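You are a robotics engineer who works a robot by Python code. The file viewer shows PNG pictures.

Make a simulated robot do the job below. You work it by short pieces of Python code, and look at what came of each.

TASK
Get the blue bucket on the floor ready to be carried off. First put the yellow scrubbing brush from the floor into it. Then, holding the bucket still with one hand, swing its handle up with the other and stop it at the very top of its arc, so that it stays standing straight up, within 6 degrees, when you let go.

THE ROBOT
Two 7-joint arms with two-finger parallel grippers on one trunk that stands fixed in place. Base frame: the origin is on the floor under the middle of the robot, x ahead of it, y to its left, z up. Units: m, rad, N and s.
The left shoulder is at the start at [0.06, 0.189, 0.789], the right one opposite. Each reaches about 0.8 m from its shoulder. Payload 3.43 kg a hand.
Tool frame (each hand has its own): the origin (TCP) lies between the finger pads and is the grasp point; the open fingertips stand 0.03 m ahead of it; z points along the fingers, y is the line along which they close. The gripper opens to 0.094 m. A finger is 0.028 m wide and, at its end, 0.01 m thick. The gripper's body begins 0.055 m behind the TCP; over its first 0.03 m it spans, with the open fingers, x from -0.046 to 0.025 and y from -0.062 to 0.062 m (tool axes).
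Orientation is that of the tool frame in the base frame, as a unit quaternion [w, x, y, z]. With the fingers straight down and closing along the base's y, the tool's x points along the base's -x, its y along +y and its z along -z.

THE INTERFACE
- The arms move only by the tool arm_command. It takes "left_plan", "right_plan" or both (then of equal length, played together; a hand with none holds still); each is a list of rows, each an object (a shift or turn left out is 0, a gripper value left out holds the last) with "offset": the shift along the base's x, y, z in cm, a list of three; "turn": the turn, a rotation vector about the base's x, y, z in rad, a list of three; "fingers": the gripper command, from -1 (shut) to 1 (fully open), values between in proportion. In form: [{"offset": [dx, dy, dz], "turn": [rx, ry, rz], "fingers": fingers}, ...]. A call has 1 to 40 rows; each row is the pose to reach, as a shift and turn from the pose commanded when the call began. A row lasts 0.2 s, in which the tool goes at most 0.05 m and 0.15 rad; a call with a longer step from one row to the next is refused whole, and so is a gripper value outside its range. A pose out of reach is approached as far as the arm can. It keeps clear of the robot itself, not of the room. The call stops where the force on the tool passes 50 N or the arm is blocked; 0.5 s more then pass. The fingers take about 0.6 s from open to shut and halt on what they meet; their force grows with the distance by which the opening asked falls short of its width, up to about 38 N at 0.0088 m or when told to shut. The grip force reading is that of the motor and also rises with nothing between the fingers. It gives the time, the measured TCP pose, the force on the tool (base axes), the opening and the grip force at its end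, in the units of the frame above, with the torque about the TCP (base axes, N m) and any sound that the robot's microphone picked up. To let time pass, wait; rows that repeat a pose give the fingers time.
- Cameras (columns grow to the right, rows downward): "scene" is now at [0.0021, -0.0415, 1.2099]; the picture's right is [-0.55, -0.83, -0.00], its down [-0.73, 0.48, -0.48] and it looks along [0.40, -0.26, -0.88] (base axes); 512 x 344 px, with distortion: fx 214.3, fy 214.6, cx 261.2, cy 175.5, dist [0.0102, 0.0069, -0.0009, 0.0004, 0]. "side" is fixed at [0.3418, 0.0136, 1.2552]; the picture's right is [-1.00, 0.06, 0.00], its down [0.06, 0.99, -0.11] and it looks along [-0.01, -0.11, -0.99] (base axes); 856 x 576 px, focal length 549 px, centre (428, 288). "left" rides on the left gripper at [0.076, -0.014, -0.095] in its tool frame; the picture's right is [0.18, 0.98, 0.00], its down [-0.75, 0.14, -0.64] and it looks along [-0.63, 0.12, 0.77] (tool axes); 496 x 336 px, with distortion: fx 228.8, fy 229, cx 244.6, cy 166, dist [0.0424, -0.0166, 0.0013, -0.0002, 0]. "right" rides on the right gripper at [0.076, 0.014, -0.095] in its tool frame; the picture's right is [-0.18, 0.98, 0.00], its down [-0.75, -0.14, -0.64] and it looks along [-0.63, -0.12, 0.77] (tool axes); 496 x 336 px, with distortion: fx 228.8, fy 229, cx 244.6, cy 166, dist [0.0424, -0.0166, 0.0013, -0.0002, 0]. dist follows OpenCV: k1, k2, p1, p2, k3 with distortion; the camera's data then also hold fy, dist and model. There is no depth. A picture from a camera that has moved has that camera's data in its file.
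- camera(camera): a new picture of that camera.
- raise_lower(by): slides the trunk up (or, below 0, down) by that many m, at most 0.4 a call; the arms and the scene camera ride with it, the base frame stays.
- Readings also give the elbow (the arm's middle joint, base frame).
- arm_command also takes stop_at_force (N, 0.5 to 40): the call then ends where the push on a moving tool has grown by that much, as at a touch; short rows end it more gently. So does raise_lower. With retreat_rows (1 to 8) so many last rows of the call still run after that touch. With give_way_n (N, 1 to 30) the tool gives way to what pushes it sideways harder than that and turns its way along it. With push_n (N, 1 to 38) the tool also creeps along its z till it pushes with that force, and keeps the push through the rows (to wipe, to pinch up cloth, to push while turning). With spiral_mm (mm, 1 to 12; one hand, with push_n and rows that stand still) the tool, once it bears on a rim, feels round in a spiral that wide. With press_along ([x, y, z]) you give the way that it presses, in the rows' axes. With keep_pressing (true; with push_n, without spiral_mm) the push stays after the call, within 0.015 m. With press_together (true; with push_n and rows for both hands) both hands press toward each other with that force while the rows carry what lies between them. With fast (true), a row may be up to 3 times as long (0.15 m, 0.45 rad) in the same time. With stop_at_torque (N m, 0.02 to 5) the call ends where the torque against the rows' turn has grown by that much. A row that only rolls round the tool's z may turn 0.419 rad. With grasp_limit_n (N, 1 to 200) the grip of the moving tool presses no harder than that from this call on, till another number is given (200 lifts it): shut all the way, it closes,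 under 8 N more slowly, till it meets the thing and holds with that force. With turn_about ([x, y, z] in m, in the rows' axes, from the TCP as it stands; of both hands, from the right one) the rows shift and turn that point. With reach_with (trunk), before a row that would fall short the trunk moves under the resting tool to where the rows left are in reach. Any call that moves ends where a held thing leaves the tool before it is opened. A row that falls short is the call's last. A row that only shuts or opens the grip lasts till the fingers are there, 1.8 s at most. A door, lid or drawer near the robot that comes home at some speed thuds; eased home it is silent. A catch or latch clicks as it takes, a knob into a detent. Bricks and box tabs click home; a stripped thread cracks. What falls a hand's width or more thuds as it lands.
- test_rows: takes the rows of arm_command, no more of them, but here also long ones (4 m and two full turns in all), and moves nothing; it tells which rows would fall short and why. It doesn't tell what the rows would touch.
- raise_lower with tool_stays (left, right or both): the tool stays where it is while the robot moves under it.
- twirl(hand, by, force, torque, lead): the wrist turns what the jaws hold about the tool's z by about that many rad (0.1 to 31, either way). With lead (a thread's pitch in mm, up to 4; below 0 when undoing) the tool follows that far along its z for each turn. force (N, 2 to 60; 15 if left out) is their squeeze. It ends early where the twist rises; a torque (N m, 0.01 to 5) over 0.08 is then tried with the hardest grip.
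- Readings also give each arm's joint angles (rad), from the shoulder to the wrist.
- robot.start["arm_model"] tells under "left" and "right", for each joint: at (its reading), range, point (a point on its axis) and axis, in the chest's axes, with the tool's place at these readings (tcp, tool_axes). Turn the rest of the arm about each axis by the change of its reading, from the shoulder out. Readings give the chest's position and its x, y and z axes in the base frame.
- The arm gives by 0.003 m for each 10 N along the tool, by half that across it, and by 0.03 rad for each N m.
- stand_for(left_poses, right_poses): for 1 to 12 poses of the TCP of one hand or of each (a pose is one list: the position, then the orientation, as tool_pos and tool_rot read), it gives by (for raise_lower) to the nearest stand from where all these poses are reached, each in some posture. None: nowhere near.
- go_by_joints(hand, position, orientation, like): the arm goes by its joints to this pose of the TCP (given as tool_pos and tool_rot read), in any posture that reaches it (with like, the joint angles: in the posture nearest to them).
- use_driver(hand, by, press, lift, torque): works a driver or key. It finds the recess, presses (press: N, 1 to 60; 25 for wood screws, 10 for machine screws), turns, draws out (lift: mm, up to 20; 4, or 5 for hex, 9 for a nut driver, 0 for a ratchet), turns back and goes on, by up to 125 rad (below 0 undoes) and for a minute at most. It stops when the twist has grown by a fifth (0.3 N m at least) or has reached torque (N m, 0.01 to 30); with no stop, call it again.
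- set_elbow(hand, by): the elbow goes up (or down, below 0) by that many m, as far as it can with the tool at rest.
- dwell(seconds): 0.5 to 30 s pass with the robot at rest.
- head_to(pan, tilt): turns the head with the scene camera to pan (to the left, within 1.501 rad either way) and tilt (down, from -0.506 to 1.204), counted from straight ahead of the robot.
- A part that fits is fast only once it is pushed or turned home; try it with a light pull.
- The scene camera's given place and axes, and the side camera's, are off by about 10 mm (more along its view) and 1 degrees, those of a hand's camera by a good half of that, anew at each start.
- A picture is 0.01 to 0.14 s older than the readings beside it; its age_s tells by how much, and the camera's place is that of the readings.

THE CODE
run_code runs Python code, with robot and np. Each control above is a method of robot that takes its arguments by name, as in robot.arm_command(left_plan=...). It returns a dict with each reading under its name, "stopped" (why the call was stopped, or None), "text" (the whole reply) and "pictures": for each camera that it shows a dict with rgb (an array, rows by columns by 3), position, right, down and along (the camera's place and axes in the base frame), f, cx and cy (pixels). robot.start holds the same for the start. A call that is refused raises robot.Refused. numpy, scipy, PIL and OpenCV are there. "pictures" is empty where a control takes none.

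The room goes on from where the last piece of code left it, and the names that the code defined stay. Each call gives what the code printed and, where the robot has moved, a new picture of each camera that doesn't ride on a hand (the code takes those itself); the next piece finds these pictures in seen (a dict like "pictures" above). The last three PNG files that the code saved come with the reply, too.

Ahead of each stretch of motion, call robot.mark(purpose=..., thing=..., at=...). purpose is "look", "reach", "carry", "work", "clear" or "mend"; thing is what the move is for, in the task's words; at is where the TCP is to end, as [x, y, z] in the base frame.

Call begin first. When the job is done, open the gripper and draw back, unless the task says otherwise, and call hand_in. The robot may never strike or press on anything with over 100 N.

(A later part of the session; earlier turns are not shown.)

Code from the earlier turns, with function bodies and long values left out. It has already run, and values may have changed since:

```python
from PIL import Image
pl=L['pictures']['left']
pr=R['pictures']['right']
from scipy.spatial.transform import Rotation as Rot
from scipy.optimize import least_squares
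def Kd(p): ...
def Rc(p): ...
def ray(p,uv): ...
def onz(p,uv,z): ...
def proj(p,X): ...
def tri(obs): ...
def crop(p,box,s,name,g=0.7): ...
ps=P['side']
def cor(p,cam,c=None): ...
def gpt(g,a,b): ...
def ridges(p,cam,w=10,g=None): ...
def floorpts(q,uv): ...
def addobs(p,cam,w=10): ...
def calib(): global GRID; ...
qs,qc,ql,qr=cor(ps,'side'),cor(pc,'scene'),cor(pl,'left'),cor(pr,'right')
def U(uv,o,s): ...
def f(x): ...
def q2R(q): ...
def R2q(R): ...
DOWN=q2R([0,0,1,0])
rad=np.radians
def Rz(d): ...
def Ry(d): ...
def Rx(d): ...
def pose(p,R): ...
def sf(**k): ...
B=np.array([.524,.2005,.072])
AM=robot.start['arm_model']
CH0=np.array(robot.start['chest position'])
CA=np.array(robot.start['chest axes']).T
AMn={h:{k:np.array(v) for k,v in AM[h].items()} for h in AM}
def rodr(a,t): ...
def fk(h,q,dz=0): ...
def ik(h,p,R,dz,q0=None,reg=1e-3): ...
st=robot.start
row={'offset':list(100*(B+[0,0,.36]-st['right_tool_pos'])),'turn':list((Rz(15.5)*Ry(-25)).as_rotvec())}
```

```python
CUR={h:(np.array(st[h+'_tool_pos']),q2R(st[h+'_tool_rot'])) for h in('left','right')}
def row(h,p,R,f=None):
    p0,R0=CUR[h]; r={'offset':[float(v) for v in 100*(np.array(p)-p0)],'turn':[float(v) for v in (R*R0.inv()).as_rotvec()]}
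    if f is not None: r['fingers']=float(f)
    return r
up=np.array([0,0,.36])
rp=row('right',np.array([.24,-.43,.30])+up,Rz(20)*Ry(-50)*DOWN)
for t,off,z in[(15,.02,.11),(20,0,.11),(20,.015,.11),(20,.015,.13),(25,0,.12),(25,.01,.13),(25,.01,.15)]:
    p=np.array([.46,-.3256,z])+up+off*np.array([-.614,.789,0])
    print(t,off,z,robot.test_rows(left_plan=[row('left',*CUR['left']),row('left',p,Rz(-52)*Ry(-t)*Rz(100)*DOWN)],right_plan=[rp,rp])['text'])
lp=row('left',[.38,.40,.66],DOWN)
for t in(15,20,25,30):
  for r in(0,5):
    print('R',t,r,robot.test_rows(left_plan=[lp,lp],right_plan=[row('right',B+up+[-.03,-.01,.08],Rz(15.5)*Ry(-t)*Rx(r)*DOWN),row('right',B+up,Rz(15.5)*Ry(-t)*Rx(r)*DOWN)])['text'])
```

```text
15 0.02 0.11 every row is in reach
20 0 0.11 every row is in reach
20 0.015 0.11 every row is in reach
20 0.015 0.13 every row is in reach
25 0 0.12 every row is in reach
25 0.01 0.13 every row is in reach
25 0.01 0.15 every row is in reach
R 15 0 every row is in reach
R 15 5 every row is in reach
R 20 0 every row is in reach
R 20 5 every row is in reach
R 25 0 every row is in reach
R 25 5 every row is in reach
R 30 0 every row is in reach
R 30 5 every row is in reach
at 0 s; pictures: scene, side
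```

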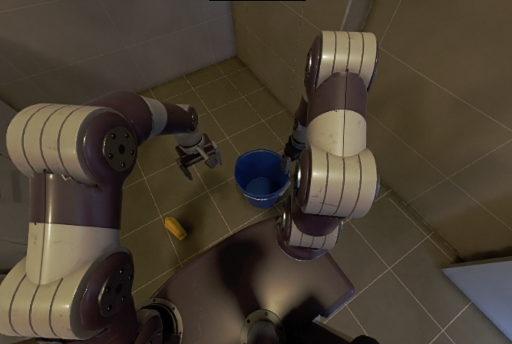

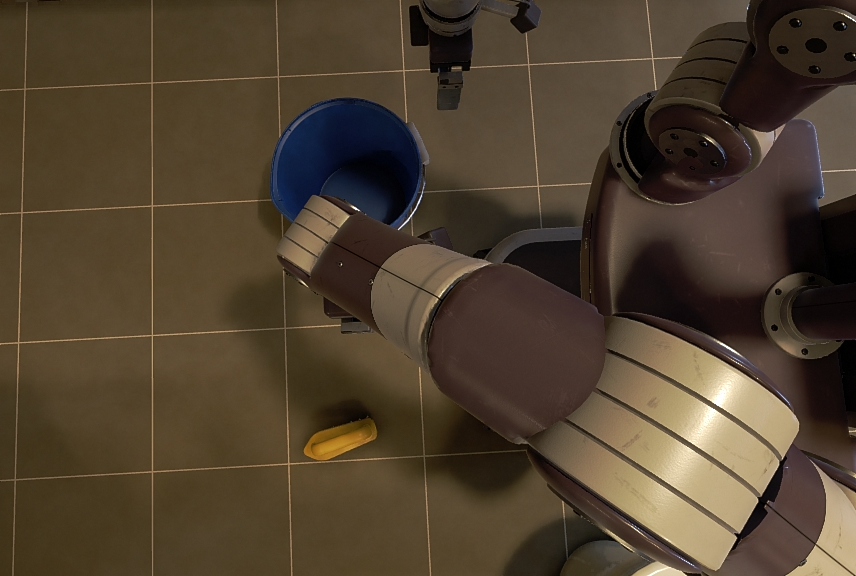

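```python
from scipy.optimize import minimize
import itertools
BC=np.array([.460,-.3256])
def hand_spheres(h,gap=0.05):
    sg=-1 if h=='left' else 1; S=[]
    for x,y,z in itertools.product([-.046,.025],[-.062,-.03,0,.03,.062],[-.055,-.085]): S.append((x,y,z,0))
    for x,sy in itertools.product([-.014,.014],[-1,1]):
        S.append((x,sy*(gap/2+.01),.03,0));S.append((x,sy*(gap/2+.016),-.03,0))
    S.append((.083,sg*.015,-.103,.024)); S.append((.055,sg*.01,-.12,.012))
    for z in(-.1,-.125): S.append((-.008,0,z,.042))
    for z in(-.15,-.175): S.append((0,0,z,.034))
    S.append((0,0,-.205,.04))
    return np.array(S)
def arm_spheres(h,q,dz,gap=.05):
    p,R,J=fk(h,q,dz); S=hand_spheres(h,gap); out=[np.c_[S[:,:3]@R.T+p,S[:,3]]]
    for t in np.linspace(0,1,9): out.append([np.r_[J[5]+(J[4]-J[5])*t,.036+.008*t]])
    return np.vstack(out)
def bucket_clear(S):
    r=np.linalg.norm(S[:,:2]-BC,axis=1); P_=np.c_[r,S[:,2]]; ds=[]
    for a,b in[((.1,.004),(.130,.2625)),((.130,.2625),(.14,.2625)),((0,.004),(.1,.004))]:
        a=np.array(a);b=np.array(b);t=np.clip((P_-a)@(b-a)/((b-a)@(b-a)),0,1); ds.append(np.linalg.norm(P_-a-t[:,None]*(b-a),axis=1))
    return np.min(ds,0)-S[:,3]
BR=np.array([(x,y,z) for x,y in[(.089,0),(.05,.032),(.05,-.032),(-.07,.026),(-.07,-.026),(-.076,0)] for z in(-.072,-.035)]) # about B in brush frame
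def brush_pts(p,R,tg,s):
    T=(Ry(-tg)*DOWN).as_matrix(); return ((BR-[s,0,0])@T)@R.T+p
SH={'left':np.array([.061,.1886,.787]),'right':np.array([.061,-.189,.787])}
for h,tg,s0 in[('left',0,0),('left',0,.025),('left',15,0),('left',-10,.025),('right',20,.01),('right',25,.01)]:
  for yaw in ((-50,0,50,100) if h=='left' else (0,)):
    q0,e=ik(h,np.array([.46,-.32,.12]),(Rz(-52)*Ry(-20)*Rz(52+yaw)*DOWN if h=='left' else Ry(-10)*DOWN),-.36)
    def con(x):
        q=x[:7];p,R,J=fk(h,q,-.36);b=brush_pts(p,R,tg,s0)
        return np.r_[bucket_clear(arm_spheres(h,q,-.36))-x[7],.1+.115*b[:,2]-np.linalg.norm(b[:,:2]-BC,axis=1)-.006,.015-b[:,2].min(),b[:,2]-.004,.586-np.linalg.norm(J[5]-J[1])]
    s=minimize(lambda x:-x[7],np.r_[q0,0],constraints={'type':'ineq','fun':con},bounds=[tuple(r) for r in AMn[h]['range']]+[(-1,1)],method='SLSQP')
    p,R,J=fk(h,s.x[:7],-.36);b=brush_pts(p,R,tg,s0)
    print(h,tg,s0,yaw,'clear',round(s.x[7],4),s.success,p,'z',R[:,2],'x',R[:,0],'brush z',b[::2,2].min().round(3),b[::2,2].max().round(3))
```

```text
left 0 0 -50 clear -0.0048 True [ 0.4303 -0.3074  0.1023] z [ 0.1652 -0.1566 -0.9738] x [-0.6442  0.7305 -0.2268] brush z 0.015 0.052
left 0 0 0 clear 0.0087 True [ 0.4581 -0.3152  0.0946] z [ 0.2357 -0.2646 -0.9351] x [-0.8188 -0.5724 -0.0444] brush z 0.015 0.041
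left 0 0 50 clear 0.0251 True [ 0.4638 -0.3288  0.1167] z [ 0.231  -0.3305 -0.9151] x [ 0.4788 -0.7801  0.4026] brush z 0.015 0.081
left 0 0 100 clear 0.0251 True [ 0.4638 -0.3288  0.1167] z [ 0.231  -0.3305 -0.9151] x [ 0.4788 -0.7802  0.4026] brush z 0.015 0.081
left 0 0.025 -50 clear 0.0142 True [ 0.479  -0.3178  0.1074] z [ 0.3342 -0.2712 -0.9027] x [-0.8668 -0.4645 -0.1814] brush z 0.015 0.059
left 0 0.025 0 clear 0.0142 True [ 0.479  -0.3178  0.1074] z [ 0.3345 -0.2705 -0.9027] x [-0.8664 -0.4652 -0.1816] brush z 0.015 0.059
left 0 0.025 50 clear 0.0143 True [ 0.4791 -0.318   0.1073] z [ 0.3328 -0.2732 -0.9026] x [-0.8692 -0.4602 -0.1812] brush z 0.015 0.059
left 0 0.025 100 clear 0.0129 True [ 0.4567 -0.308   0.1027] z [ 0.2086 -0.2282 -0.951 ] x [ 0.4501 -0.8409  0.3005] brush z 0.015 0.065
left 15 0 -50 clear -0.0057 True [ 0.4383 -0.3125  0.0901] z [ 0.1997 -0.2378 -0.9506] x [-0.542   0.7814 -0.3093] brush z 0.014 0.023
left 15 0 0 clear 0.0161 True [ 0.4562 -0.328   0.1054] z [ 0.2206 -0.3196 -0.9215] x [-0.7057 -0.7045  0.0754] brush z 0.015 0.074
left 15 0 50 clear 0.0262 True [ 0.4653 -0.326   0.1261] z [ 0.2411 -0.3002 -0.9229] x [ 0.4486 -0.8088  0.3803] brush z 0.015 0.115
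left 15 0 100 clear 0.0262 True [ 0.4653 -0.326   0.1261] z [ 0.2411 -0.3002 -0.9229] x [ 0.4487 -0.8087  0.3803] brush z 0.015 0.115
left -10 0.025 -50 clear 0.0183 True [ 0.4774 -0.3242  0.1127] z [ 0.3228 -0.2985 -0.8982] x [-0.8112 -0.5761 -0.1001] brush z 0.015 0.07
left -10 0.025 0 clear 0.0183 True [ 0.4774 -0.3242  0.1128] z [ 0.3231 -0.2979 -0.8983] x [-0.8107 -0.5768 -0.1003] brush z 0.015 0.07
left -10 0.025 50 clear 0.0183 True [ 0.4774 -0.3243  0.1128] z [ 0.3199 -0.3012 -0.8983] x [-0.8168 -0.5682 -0.1004] brush z 0.015 0.07
left -10 0.025 100 clear 0.0119 True [ 0.4527 -0.3118  0.0958] z [ 0.1804 -0.2646 -0.9473] x [ 0.4974 -0.8064  0.3199] brush z 0.015 0.04
right 20 0.01 0 clear 0.0343 True [ 0.464  -0.3212  0.1145] z [-0.1212  0.023  -0.9924] x [-0.9584 -0.2632  0.111 ] brush z 0.015 0.088
right 25 0.01 0 clear 0.0345 True [ 0.4644 -0.3209  0.1173] z [-0.1178  0.0289 -0.9926] x [-0.9599 -0.2593  0.1063] brush z 0.015 0.1
at 0 s; pictures: none, as the robot has not moved
```

```python
wr=[U(u,(200,25),6) for u in[(450,121),(500,111),(560,106),(620,111),(680,121),(760,147),(840,194),(900,250),(950,322),(964,352)]]
wr2=[U(u,(200,25),6) for u in[(160,313),(120,372),(92,440),(76,510),(76,600)]]
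ws=[U(u,(255,80),5) for u in[(848,440),(847,510),(836,570),(812,630),(780,680),(750,715),(722,745)]]
wl=[U(u,(0,0),5) for u in[(854,2),(872,42),(886,88)]]
wc=[U(u,(150,135),7) for u in[(662,418),(700,436),(750,450),(800,452),(850,443),(890,430)]]
# curve-to-curve triangulation against the right camera's wire
dense=np.vstack([np.linspace(wr[i],wr[i+1],20) for i in range(len(wr)-1)])
for nm,q,W_ in[('s',qs,ws),('l',ql,wl),('c',qc,wc)]:
    for u in W_:
        c=[tri([(q,u),(qr,d)]) for d in dense]; c=[k for k in c if .2<k[0][2]<.3]
        if not c: continue
        X,e=min(c,key=lambda k:k[1][0]); d=X[:2]-BC
        print(nm,X,e[0],'r',np.linalg.norm(d).round(4),'az',np.degrees(np.arctan2(d[1],d[0])).round(1))
crop(ps,(385,110,440,180),14,'a.png');crop(pr,(215,30,285,85),14,'b.png');crop(pl,(155,0,195,40),20,'c.png')
```

```text
s [ 0.3146 -0.327   0.2378] 0.0 r 0.1454 az -179.5
s [ 0.3168 -0.2992  0.2391] 0.0 r 0.1456 az 169.6
s [ 0.3227 -0.2701  0.2602] 0.0 r 0.1481 az 158.0
s [ 0.3334 -0.2517  0.2469] 0.0006 r 0.1466 az 149.7
s [ 0.3462 -0.2376  0.2277] 0.0 r 0.1438 az 142.3
s [ 0.3582 -0.2222  0.2383] 0.0 r 0.1451 az 134.6
s [ 0.3694 -0.2116  0.237 ] 0.0 r 0.1456 az 128.5
l [ 0.3864 -0.1999  0.2446] 0.0 r 0.1456 az 120.4
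l [ 0.3963 -0.194   0.2456] 0.0001 r 0.1462 az 115.8
l [ 0.4073 -0.1895  0.2397] 0.0028 r 0.146 az 111.2
c [ 0.4029 -0.1905  0.2443] 0.0004 r 0.1467 az 112.9
c [ 0.3775 -0.206   0.243 ] 0.0002 r 0.1453 az 124.6
c [ 0.3507 -0.23    0.2411] 0.0 r 0.1452 az 138.8
c [ 0.332  -0.2593  0.2366] 0.0001 r 0.1441 az 152.6
c [ 0.3199 -0.2933  0.2325] 0.0001 r 0.1437 az 167.0
c [ 0.32   -0.3282  0.2122] 0.0006 r 0.14 az -178.9
at 0 s; pictures: a.png, b.png, c.png
```

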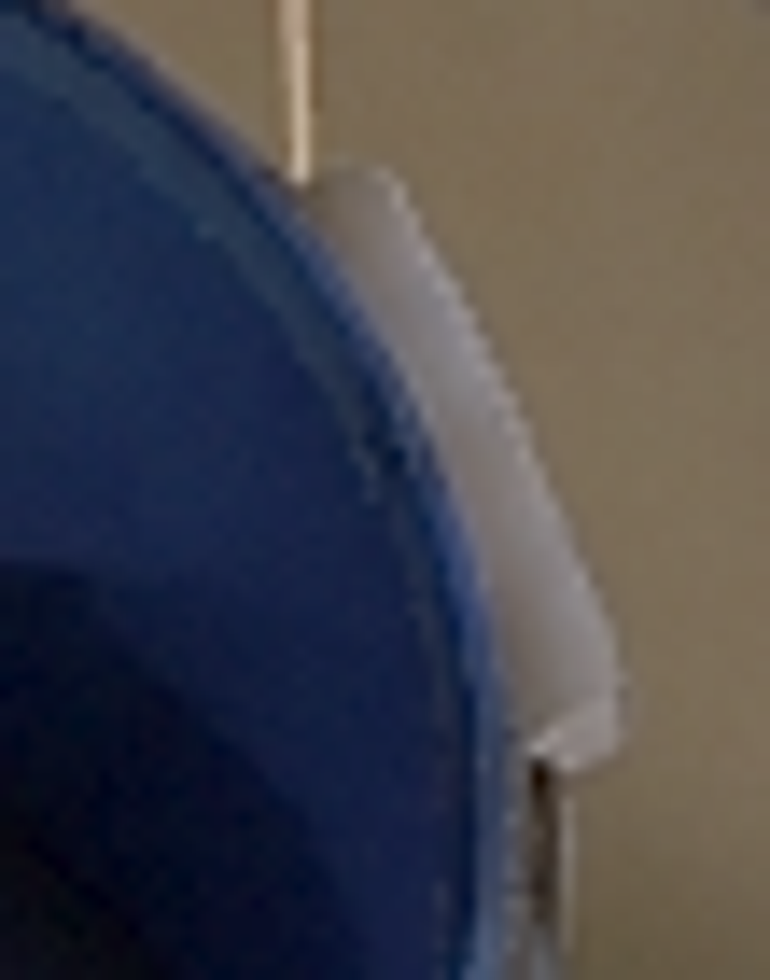

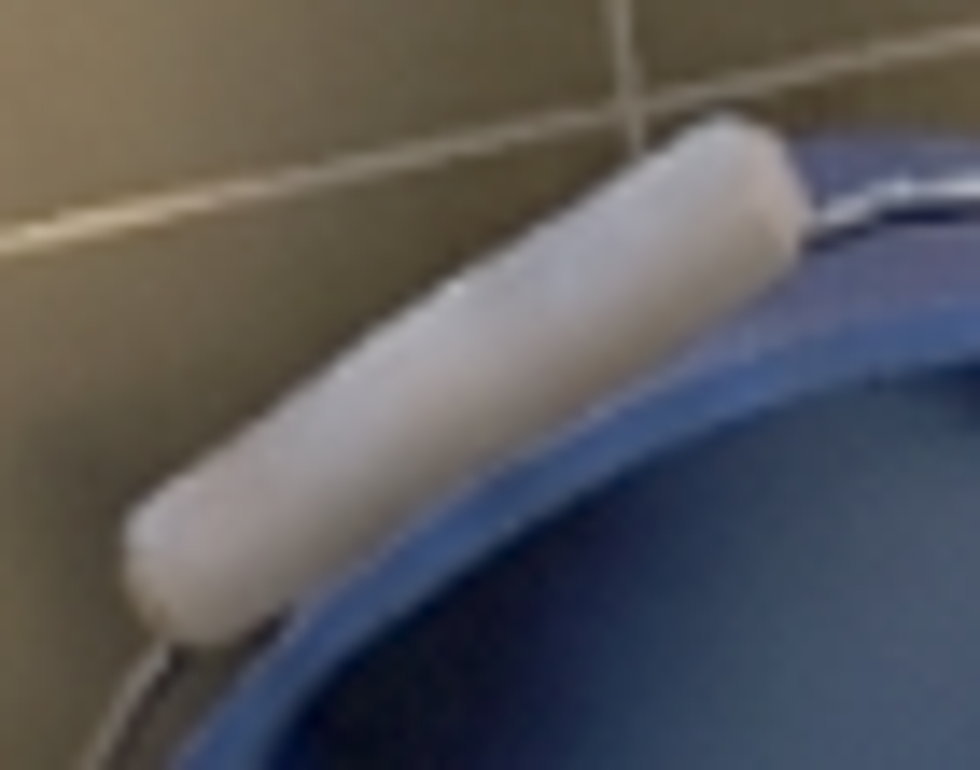

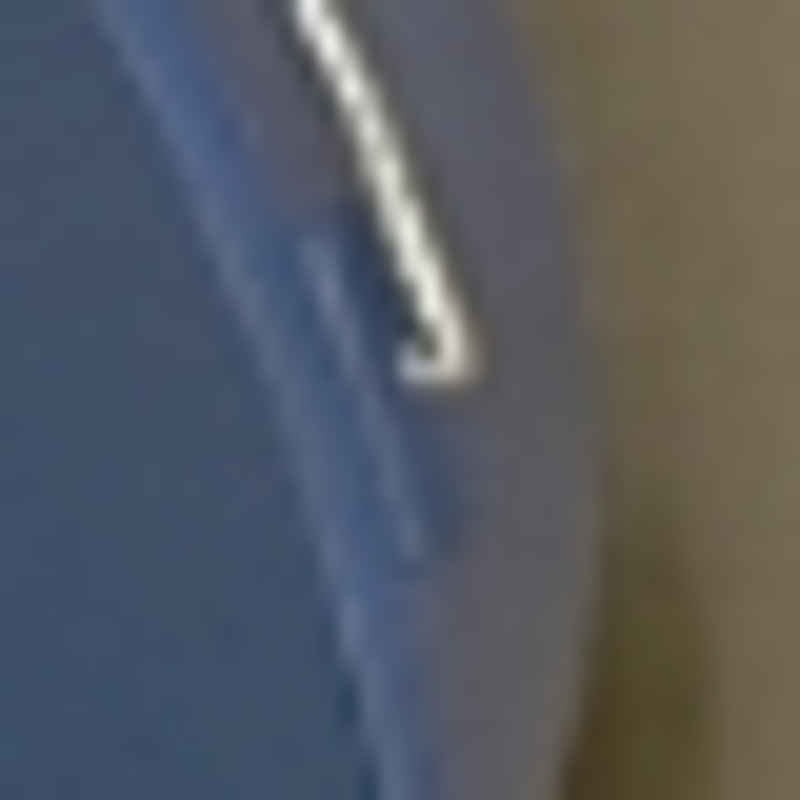

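```python
AZ=20.6; E=np.array([np.cos(rad(AZ)),np.sin(rad(AZ)),0]); AX=np.array([-E[1],E[0],0]); Z=np.array([0,0,1.]); PV=np.r_[BC,.245]; RH=.145
def slv(th,r=None): return PV+(RH if r is None else r)*(-E*np.cos(rad(th))+Z*np.sin(rad(th)))
for dz in(-.36,-.26,-.16):
  for seq in([(-3,20),(-3,40),(-3,55),(-3,65),(25,65),(45,45),(70,20),(90,0)],):
    q=None
    for th,t in seq:
        R=Rz(AZ)*Ry(-t)*DOWN; p=slv(th)-.015*R.apply(Z); q,e=ik('right',p,R,dz,q); print(dz,th,t,q,round(e,4))
  for az,t in[(60,15),(60,20),(60,25),(50,25)]:
    R=Rz(az-90)*Rx(-6.5)*Ry(-t)*DOWN; p=np.r_[BC+.131*np.array([np.cos(rad(az)),np.sin(rad(az))]),.255]
    q,e=ik('left',p,R,dz);J=fk('left',q,dz)[2];print('   L',az,t,q,round(e,4),np.linalg.norm(J[5]-J[1]).round(3))
```

```text
-0.36 -3 20 [ 0.8378 -0.2727  1.2058  1.6026  0.6344  0.567  -1.7311] 0.0
-0.36 -3 40 [ 1.0672 -0.2834  1.3442  1.5821  1.149   0.7715 -2.3952] 0.0
-0.36 -3 55 [ 1.1932  0.2686  0.7608  1.9756  1.4915  0.9299 -2.972 ] 0.0069
-0.36 -3 65 [ 1.1861  0.2133  0.8524  1.9319  1.5224  0.9299 -2.972 ] 0.0414
-0.36 25 65 [ 1.1358  0.5368 -0.1066  2.5356  1.5642  0.9299 -2.9479] 0.04
-0.36 45 45 [ 0.9663  0.3748 -0.2067  2.4856  1.3143  0.7884 -2.4456] 0.0
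-0.36 70 20 [ 0.5698  0.3754 -0.3137  2.1898  0.4277  0.722  -1.2288] 0.0
-0.36 90 0 [ 0.33    0.4826 -0.2159  1.852   0.      0.9299 -0.6896] 0.0209
   L 60 15 [-0.6905  1.0831  0.044   0.8943  0.0868  0.8443  0.1333] 0.0 0.558
   L 60 20 [-0.6968  0.993   0.1072  1.0072  0.0737  0.6717  0.1441] 0.0 0.541
   L 60 25 [-0.7037  0.9217  0.1621  1.0993  0.0516  0.5096  0.1661] 0.0 0.524
   L 50 25 [-0.6719  1.0458  0.0991  0.9333  0.1924  0.636  -0.1311] 0.0 0.55
-0.26 -3 20 [ 0.8378 -0.1817  1.6281  1.2188  0.7825  0.4684 -1.9014] 0.0
-0.26 -3 40 [ 1.0672 -0.0532  1.6281  1.2355  1.3215  0.716  -2.629 ] 0.0
-0.26 -3 55 [ 1.1932  0.2608  1.3961  1.3482  1.4915  0.9299 -2.972 ] 0.0069
-0.26 -3 65 [ 1.1861  0.2272  1.4611  1.3093  1.5224  0.9299 -2.972 ] 0.0414
-0.26 25 65 [ 1.1376  0.1442  1.1436  1.6969  1.5706  0.9299 -2.9683] 0.04
-0.26 45 45 [ 0.9663  0.0211  0.9509  1.8321  1.4657  0.7612 -2.6572] 0.0
-0.26 70 20 [ 0.5698  0.1374  0.5372  1.8406  0.6189  0.4922 -1.4597] 0.0
-0.26 90 0 [ 0.33    0.3899  0.3831  1.5231  0.      0.8455 -0.6896] 0.0
   L 60 15 [-0.6905  1.2767  0.061   0.8341  0.1014  0.6947  0.113 ] 0.0 0.562
   L 60 20 [-0.6968  1.1867  0.1381  0.9352  0.0923  0.5197  0.1217] 0.0 0.546
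   L 60 25 [-0.7037  1.1194  0.2012  1.0159  0.0721  0.3566  0.1436] 0.0 0.532
   L 50 25 [-0.6719  1.2438  0.1312  0.8427  0.2393  0.4996 -0.1866] 0.0 0.556
-0.16 -3 20 [ 0.8375  0.8099  0.6695  1.7467 -1.0009 -0.3877 -0.21  ] 0.0
-0.16 -3 40 [ 1.0669  0.9345  0.6902  1.6936 -1.2297 -0.7409 -0.2608] 0.0
-0.16 -3 55 [ 1.2107  1.0942  0.6703  1.5856 -1.4262 -0.9751 -0.2528] 0.0
-0.16 -3 65 [ 1.2821  1.2221  0.643   1.4859 -1.543  -1.1299 -0.2313] 0.0
-0.16 25 65 [ 1.2323  0.976   0.6595  1.7052 -1.4992 -1.1395 -0.2195] 0.0
-0.16 45 45 [ 0.9661  0.6365  0.5948  1.9616 -1.2767 -0.7991 -0.0696] 0.0
-0.16 70 20 [ 0.5694  0.6435  0.1493  2.0934 -1.7124 -0.2804  0.8193] 0.0
-0.16 90 0 [ 0.393   0.8905 -0.2146  1.9899 -2.8323 -0.4358  2.1109] 0.0288
   L 60 15 [-0.6905  1.6269 -0.0338  0.595   0.1034  0.6784  0.1104] 0.0 0.584
   L 60 20 [-0.6968  1.502   0.0723  0.7348  0.1011  0.4708  0.1117] 0.0 0.57
   L 60 25 [-0.7037  1.4231  0.1513  0.8235  0.0864  0.2953  0.1285] 0.0 0.557
   L 50 25 [-0.6719  1.5998  0.0252  0.6111  0.2476  0.4817 -0.1959] 0.0 0.581
at 0 s; pictures: none, as the robot has not moved
```

```python
h='left'
SOL={}
for tg,s0 in[(0,0),(0,.012),(-10,.012),(10,0)]:
  for yaw in (20,40,60,80):
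    q0,e=ik(h,np.array([.46,-.32,.12]),Rz(-52)*Ry(-20)*Rz(52+yaw)*DOWN,-.36)
    def con(x):
        q=x[:7];p,R,J=fk(h,q,-.36);b=brush_pts(p,R,tg,s0)
        return np.r_[bucket_clear(arm_spheres(h,q,-.36))-x[7],.1+.115*b[:,2]-np.linalg.norm(b[:,:2]-BC,axis=1)-.006,.015-b[:,2].min(),b[:,2]-.004,.587-np.linalg.norm(J[5]-J[1]),rad(yaw)-np.arctan2(-R[1,0],-R[0,0])]
    s=minimize(lambda x:-x[7],np.r_[q0,0],constraints={'type':'ineq','fun':con},bounds=[tuple(r) for r in AMn[h]['range']]+[(-1,1)],method='SLSQP')
    p,R,J=fk(h,s.x[:7],-.36);b=brush_pts(p,R,tg,s0);SOL[tg,s0,yaw]=s.x
    print(tg,s0,yaw,'clear',round(s.x[7],4),s.success,p,'z',R[:,2],'brush z',b[::2,2].min().round(3),b[::2,2].max().round(3),s.x[:7].round(2))
from scipy.interpolate import PchipInterpolator, CubicSpline
from scipy.spatial.transform import Slerp
def upd(r):
    global LAST
    LAST=r
    for h in('left','right'): CUR[h]=(np.array(r[h+'_tool_pos']),q2R(r[h+'_tool_rot']))
    print(r['text'])
def path(h,wps,vmax=.042,wmax=.13,n=None,f=None):
    p0,R0=CUR[h]; Pp=np.array([p0]+[w[0] for w in wps],float); Rs=[R0]+[w[1] for w in wps]
    d=[max(np.linalg.norm(Pp[i+1]-Pp[i])/vmax,(Rs[i+1]*Rs[i].inv()).magnitude()/wmax,1e-3) for i in range(len(wps))]; T=np.r_[0,np.cumsum(d)]
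    ip=PchipInterpolator(T,Pp); ir=PchipInterpolator(T,np.array([(R*R0.inv()).as_rotvec() for R in Rs]))
    n=n or int(np.ceil(T[-1]*1.08+3)); k=np.arange(n); v=np.minimum(1,np.minimum(k+1,n-k)/4.); s=np.cumsum(v)/v.sum()*T[-1]
    return [(ip(t),Rot.from_rotvec(ir(t))*R0) for t in s]
def rows(h,pts,f=None):
    return [row(h,p,R,(f[i] if hasattr(f,'__len__') else f)) for i,(p,R) in enumerate(pts)]
def G(gap): return gap/.047-1
def RR(t): return Rz(AZ)*Ry(-t)*Rz(-90)*DOWN
SB=np.r_[BC,.24]-.24*E
pa=path('right',[(SB+up,RR(45))]); pb=path('left',[(np.array([.524,.2005,.56]),Rz(15.5)*DOWN)],n=len(pa))
print(len(pa),robot.test_rows(left_plan=rows('left',pb),right_plan=rows('right',pa))['text'],ik('right',SB+up,RR(45),0))
```

```text
0 0 20 clear 0.0077 True [ 0.4604 -0.314   0.0949] z [ 0.1649 -0.3183 -0.9335] brush z 0.015 0.042 [-0.87  1.67 -0.21  0.65  0.12  0.68  1.13]
0 0 40 clear 0.0125 True [ 0.444  -0.3272  0.0996] z [ 0.1242 -0.3438 -0.9308] brush z 0.015 0.051 [-0.89  1.66 -0.22  0.65  0.19  0.69  1.49]
0 0 60 clear 0.0136 True [ 0.4517 -0.3312  0.1027] z [ 0.1813 -0.3469 -0.9202] brush z 0.015 0.06 [-0.9   1.66 -0.21  0.65  0.12  0.65  1.91]
0 0 80 clear 0.0186 True [ 0.4632 -0.33    0.1132] z [ 0.158  -0.3945 -0.9052] brush z 0.015 0.079 [-0.87  1.65 -0.21  0.65  0.22  0.65  2.16]
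0 0.012 20 clear 0.0107 True [ 0.4699 -0.3167  0.1004] z [ 0.2269 -0.3141 -0.9219] brush z 0.015 0.05 [-0.88  1.6  -0.06  0.55  0.04  0.66  1.18]
0 0.012 40 clear 0.0104 True [ 0.4498 -0.3214  0.0955] z [ 0.1834 -0.2956 -0.9375] brush z 0.015 0.041 [-0.91  1.67 -0.21  0.65  0.06  0.68  1.58]
0 0.012 60 clear 0.0108 True [ 0.4603 -0.3228  0.0988] z [ 0.2275 -0.3068 -0.9242] brush z 0.015 0.055 [-0.9   1.67 -0.22  0.65  0.02  0.65  1.97]
0 0.012 80 clear 0.0138 True [ 0.4715 -0.3171  0.1057] z [ 0.1884 -0.3474 -0.9186] brush z 0.015 0.072 [-0.86  1.66 -0.21  0.65  0.14  0.65  2.21]
-10 0.012 20 clear 0.0138 True [ 0.4668 -0.3232  0.1064] z [ 0.1781 -0.3674 -0.9128] brush z 0.015 0.063 [-0.87  1.66 -0.21  0.65  0.17  0.65  1.09]
-10 0.012 40 clear 0.0158 True [ 0.467  -0.3228  0.1058] z [ 0.2656 -0.2943 -0.918 ] brush z 0.015 0.061 [-0.91  1.59 -0.06  0.55 -0.05  0.65  1.59]
-10 0.012 60 clear 0.0159 True [ 0.467  -0.3229  0.1058] z [ 0.2687 -0.2927 -0.9177] brush z 0.015 0.061 [-0.91  1.62 -0.13  0.6  -0.05  0.64  1.6 ]
-10 0.012 80 clear 0.0093 True [ 0.4561 -0.3237  0.0966] z [ 0.2058 -0.3145 -0.9267] brush z 0.015 0.044 [-0.9   1.67 -0.21  0.65  0.05  0.65  2.3 ]
10 0 20 clear 0.0108 True [ 0.4515 -0.3208  0.1031] z [ 0.0731 -0.3843 -0.9203] brush z 0.015 0.065 [-0.85  1.66 -0.21  0.65  0.31  0.72  1.02]
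10 0 40 clear 0.0154 True [ 0.4528 -0.3277  0.1038] z [ 0.1709 -0.339  -0.9251] brush z 0.015 0.067 [-0.9   1.66 -0.22  0.65  0.13  0.67  1.53]
10 0 60 clear 0.0177 True [ 0.4678 -0.3289  0.1118] z [ 0.1934 -0.3806 -0.9043] brush z 0.015 0.088 [-0.88  1.65 -0.21  0.65  0.16  0.63  1.86]
10 0 80 clear 0.022 True [ 0.4793 -0.3226  0.1189] z [ 0.2105 -0.3733 -0.9035] brush z 0.015 0.1 [-0.86  1.58 -0.08  0.56  0.14  0.64  2.21]
15 every row is in reach (array([ 1.4307, -0.0643,  1.1685,  1.6785,  1.0537,  0.9172, -1.1243]), np.float64(1.2511620204836418e-05))
at 0 s; pictures: scene, side
```

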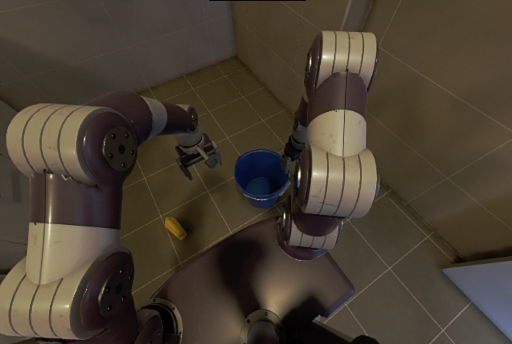

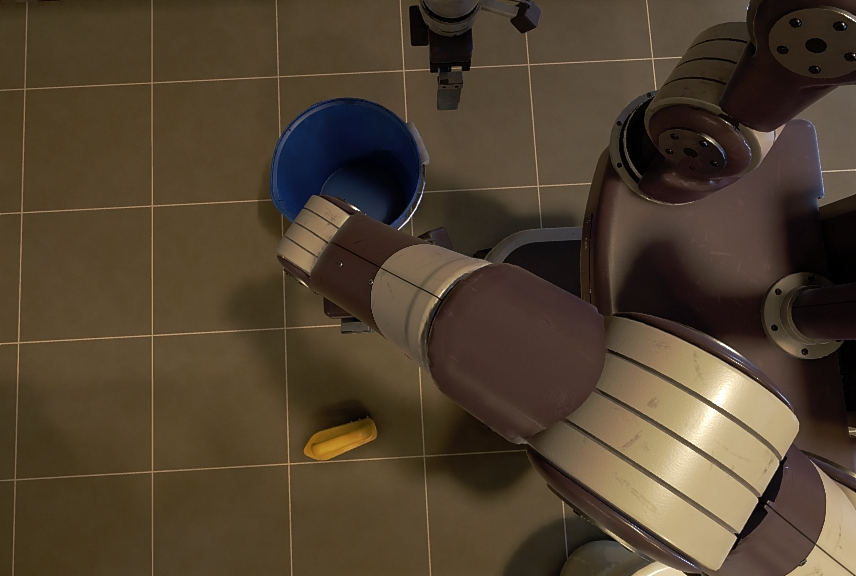

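```python
TG=8; RB=Rz(15.5)*Ry(-TG)*DOWN
pre=B-.11*RB.apply(Z)
pa=path('right',[(SB+up,RR(42))]); pb=path('left',[(pre+up,RB)],n=len(pa))
robot.mark(purpose='reach',thing='yellow scrubbing brush',at=[float(v) for v in B])
upd(robot.arm_command(left_plan=rows('left',pb,G(.06)),right_plan=rows('right',pa,G(.07))))
if LAST['stopped'] is None:
    upd(robot.raise_lower(by=max(-.36,LAST['trunk travel left (down, up)'][0])))
def shot(c): return robot.camera(camera=c)['pictures'][c]
pl1,pr1=shot('left'),shot('right')
crop(pl1,(0,0,496,336),2,'l.png');crop(pr1,(0,0,496,336),2,'r.png')
```

```text
t: 4.2
left_tool_pos: [0.5071, 0.1954, 0.5433]
left_tool_rot: [0.07, -0.134, 0.988, 0.008]
left_ft_force: [0.3, -0.4, -0.6]
left_wrist_torque: [-0.02, -0.01, -0.01]
left_finger_gap: 0.06
left_grip_force: 0.1
left_joint angles: [0.002, 0.651, 0.417, 1.541, -0.087, 0.396, 0.346]
left_elbow: [0.3148, 0.1859, 0.9634]
right_tool_pos: [0.2348, -0.4095, 0.6014]
right_tool_rot: [0.204, 0.53, 0.768, 0.296]
right_ft_force: [-0.5, -0.1, -0.6]
right_wrist_torque: [-0.01, -0.02, -0.02]
right_finger_gap: 0.07
right_grip_force: 0.0
right_joint angles: [1.403, -0.016, 1.056, 1.768, 1.063, 0.852, -1.131]
right_elbow: [0.0844, -0.3368, 1.0011]
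left joints allow a turn about the tool's z of: [3.316, -2.618]
right joints allow a turn about the tool's z of: [4.363, -1.92]
trunk travel left (down, up): [-0.361, 0.629]
chest position: [0.0011, -0.0013, 0.7889]
chest axes: [[1.0, 0.0, -0.001], [0.0, 1.0, 0.0007], [0.001, -0.0007, 1.0]]
head pan, tilt: [-0.583, 1.068]
t: 10.2
left_tool_pos: [0.5073, 0.1966, 0.185]
left_tool_rot: [0.07, -0.134, 0.988, 0.008]
left_ft_force: [-0.1, -0.5, 0.1]
left_wrist_torque: [0.02, -0.02, -0.01]
left_finger_gap: 0.06
left_grip_force: 0.0
left_joint angles: [0.002, 0.648, 0.431, 1.529, -0.087, 0.398, 0.346]
left_elbow: [0.3119, 0.1878, 0.6011]
right_tool_pos: [0.2345, -0.4091, 0.2407]
right_tool_rot: [0.204, 0.53, 0.768, 0.296]
right_ft_force: [-0.7, -0.4, -0.4]
right_wrist_torque: [-0.03, -0.03, 0.01]
right_finger_gap: 0.07
right_grip_force: 0.0
right_joint angles: [1.401, -0.014, 1.065, 1.765, 1.066, 0.85, -1.134]
right_elbow: [0.0829, -0.3426, 0.6371]
trunk travel left (down, up): [-0.001, 0.989]
chest position: [-0.0005, -0.0017, 0.4319]
chest axes: [[1.0, 0.0, -0.0011], [0.0, 1.0, 0.0007], [0.0011, -0.0007, 1.0]]
head pan, tilt: [-0.583, 1.068]
at 10 s; pictures: scene, side, l.png, r.png
```

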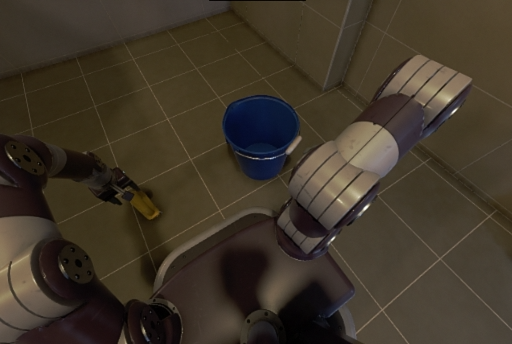

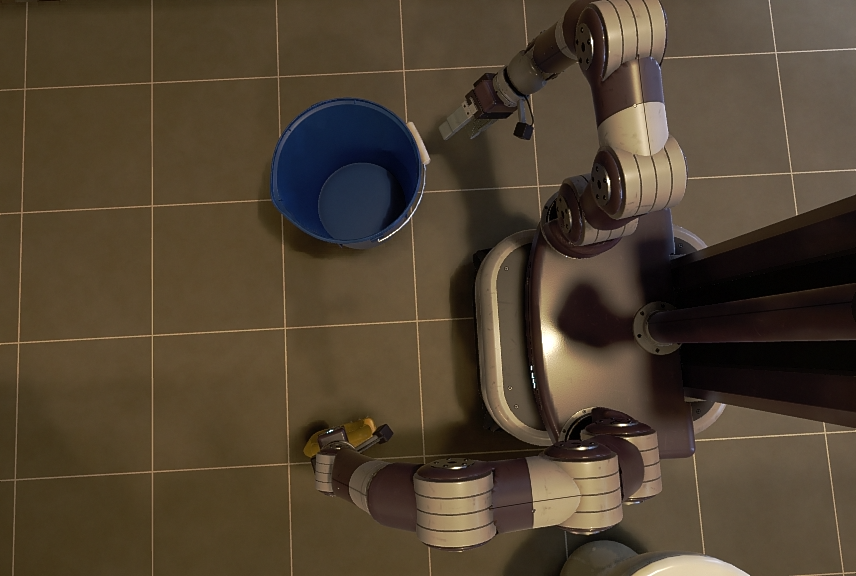

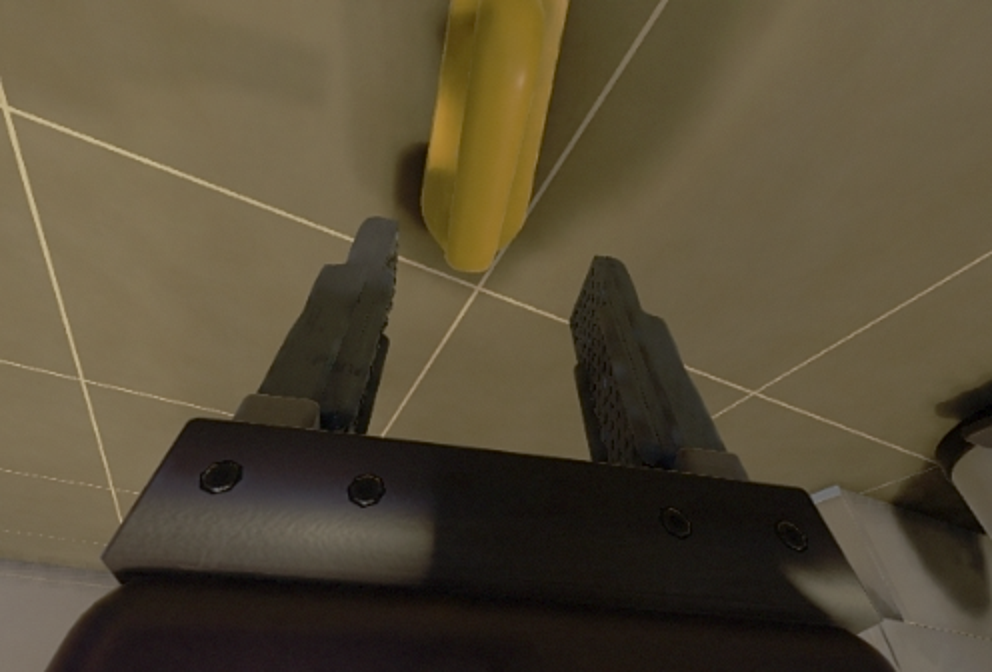

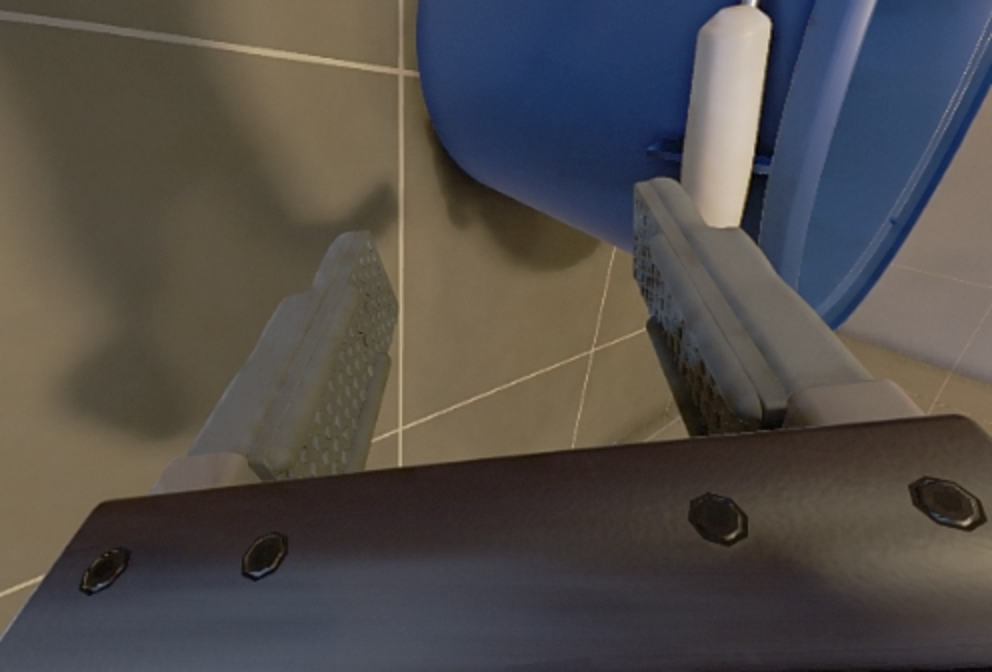

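```python
ps1,pc1=seen['side'],seen['scene']
for p,c in[(ps1,'side'),(pc1,'scene'),(pl1,'left'),(pr1,'right')]: addobs(p,c,7)
calib()
from PIL import ImageDraw
def over(p,cam,curves,box,s,name,g=.7):
    q=cor(p,cam);a=(255*(p['rgb']/255.)**g).astype(np.uint8); im=Image.fromarray(a).crop(box); im=im.resize((im.width*s,im.height*s),Image.BICUBIC); d=ImageDraw.Draw(im)
    for c,col in curves:
        c=np.atleast_2d(c); Xc=(c-q['position'])@Rc(q).T; c=c[(Xc[:,2]>.01)&(abs(Xc[:,0])<1.4*Xc[:,2])&(abs(Xc[:,1])<1.1*Xc[:,2])]
        if len(c)==0: continue
        for u in (proj(q,c)-box[:2]+.5)*s-.5: d.ellipse([u[0]-1.5,u[1]-1.5,u[0]+1.5,u[1]+1.5],fill=col)
    im.save(name)
def tips(h,gap,P_=None):
    p,R=P_ or CUR[h]; return p+R.apply([(x,y*gap/2,.03) for x in(-.014,0,.014) for y in(-1,1)]+[(0,0,0)])
bx=Rz(15.5).apply([1,0,0]);by=Rz(15.5).apply([0,1,0])
hl=[B-[0,0,.008]+t*bx+w*by for t in np.linspace(-.045,.045,7) for w in(-.0125,.0125)]
over(pl1,'left',[(hl,'red'),(tips('left',.06),'lime')],(150,0,350,200),5,'l.png')
def circ(c,r,z,n=120): a=np.linspace(0,2*np.pi,n); return np.c_[c[0]+r*np.cos(a),c[1]+r*np.sin(a),z+0*a]
over(pr1,'right',[(circ(BC,.14,.2625,200),'red'),([slv(-3)+t*AX for t in np.linspace(-.045,.045,7)],'blue'),(tips('right',.07),'lime')],(146,0,496,240),4,'r.png')
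over(ps1,'side',[(circ(BC,.14,.2625),'red'),(tips('right',.07),'lime')],(260,70,550,260),5,'s.png')
```

```text
side 383
scene 161
left 94
right 49
grid [ 0.3503 -0.0496 -0.0039  0.3   ] sd [0.0007 0.0007 0.0013 0.0004]
{'scene': array([-0.0019,  0.002 ,  0.0018, -0.0029, -0.0112, -0.0086]), 'side': array([ 0.004 , -0.0012,  0.0034, -0.0062,  0.007 , -0.0066]), 'left': array([-0.0002, -0.0011, -0.0034, -0.004 ,  0.003 , -0.0017]), 'right': array([-0.0024,  0.0016,  0.0139, -0.0027, -0.0114, -0.0019])}
[0.02, 0.05, 0.19, 0.08, 0.02, 0.04, 0.05, 0.1]
at 10 s; pictures: l.png, r.png, s.png
```

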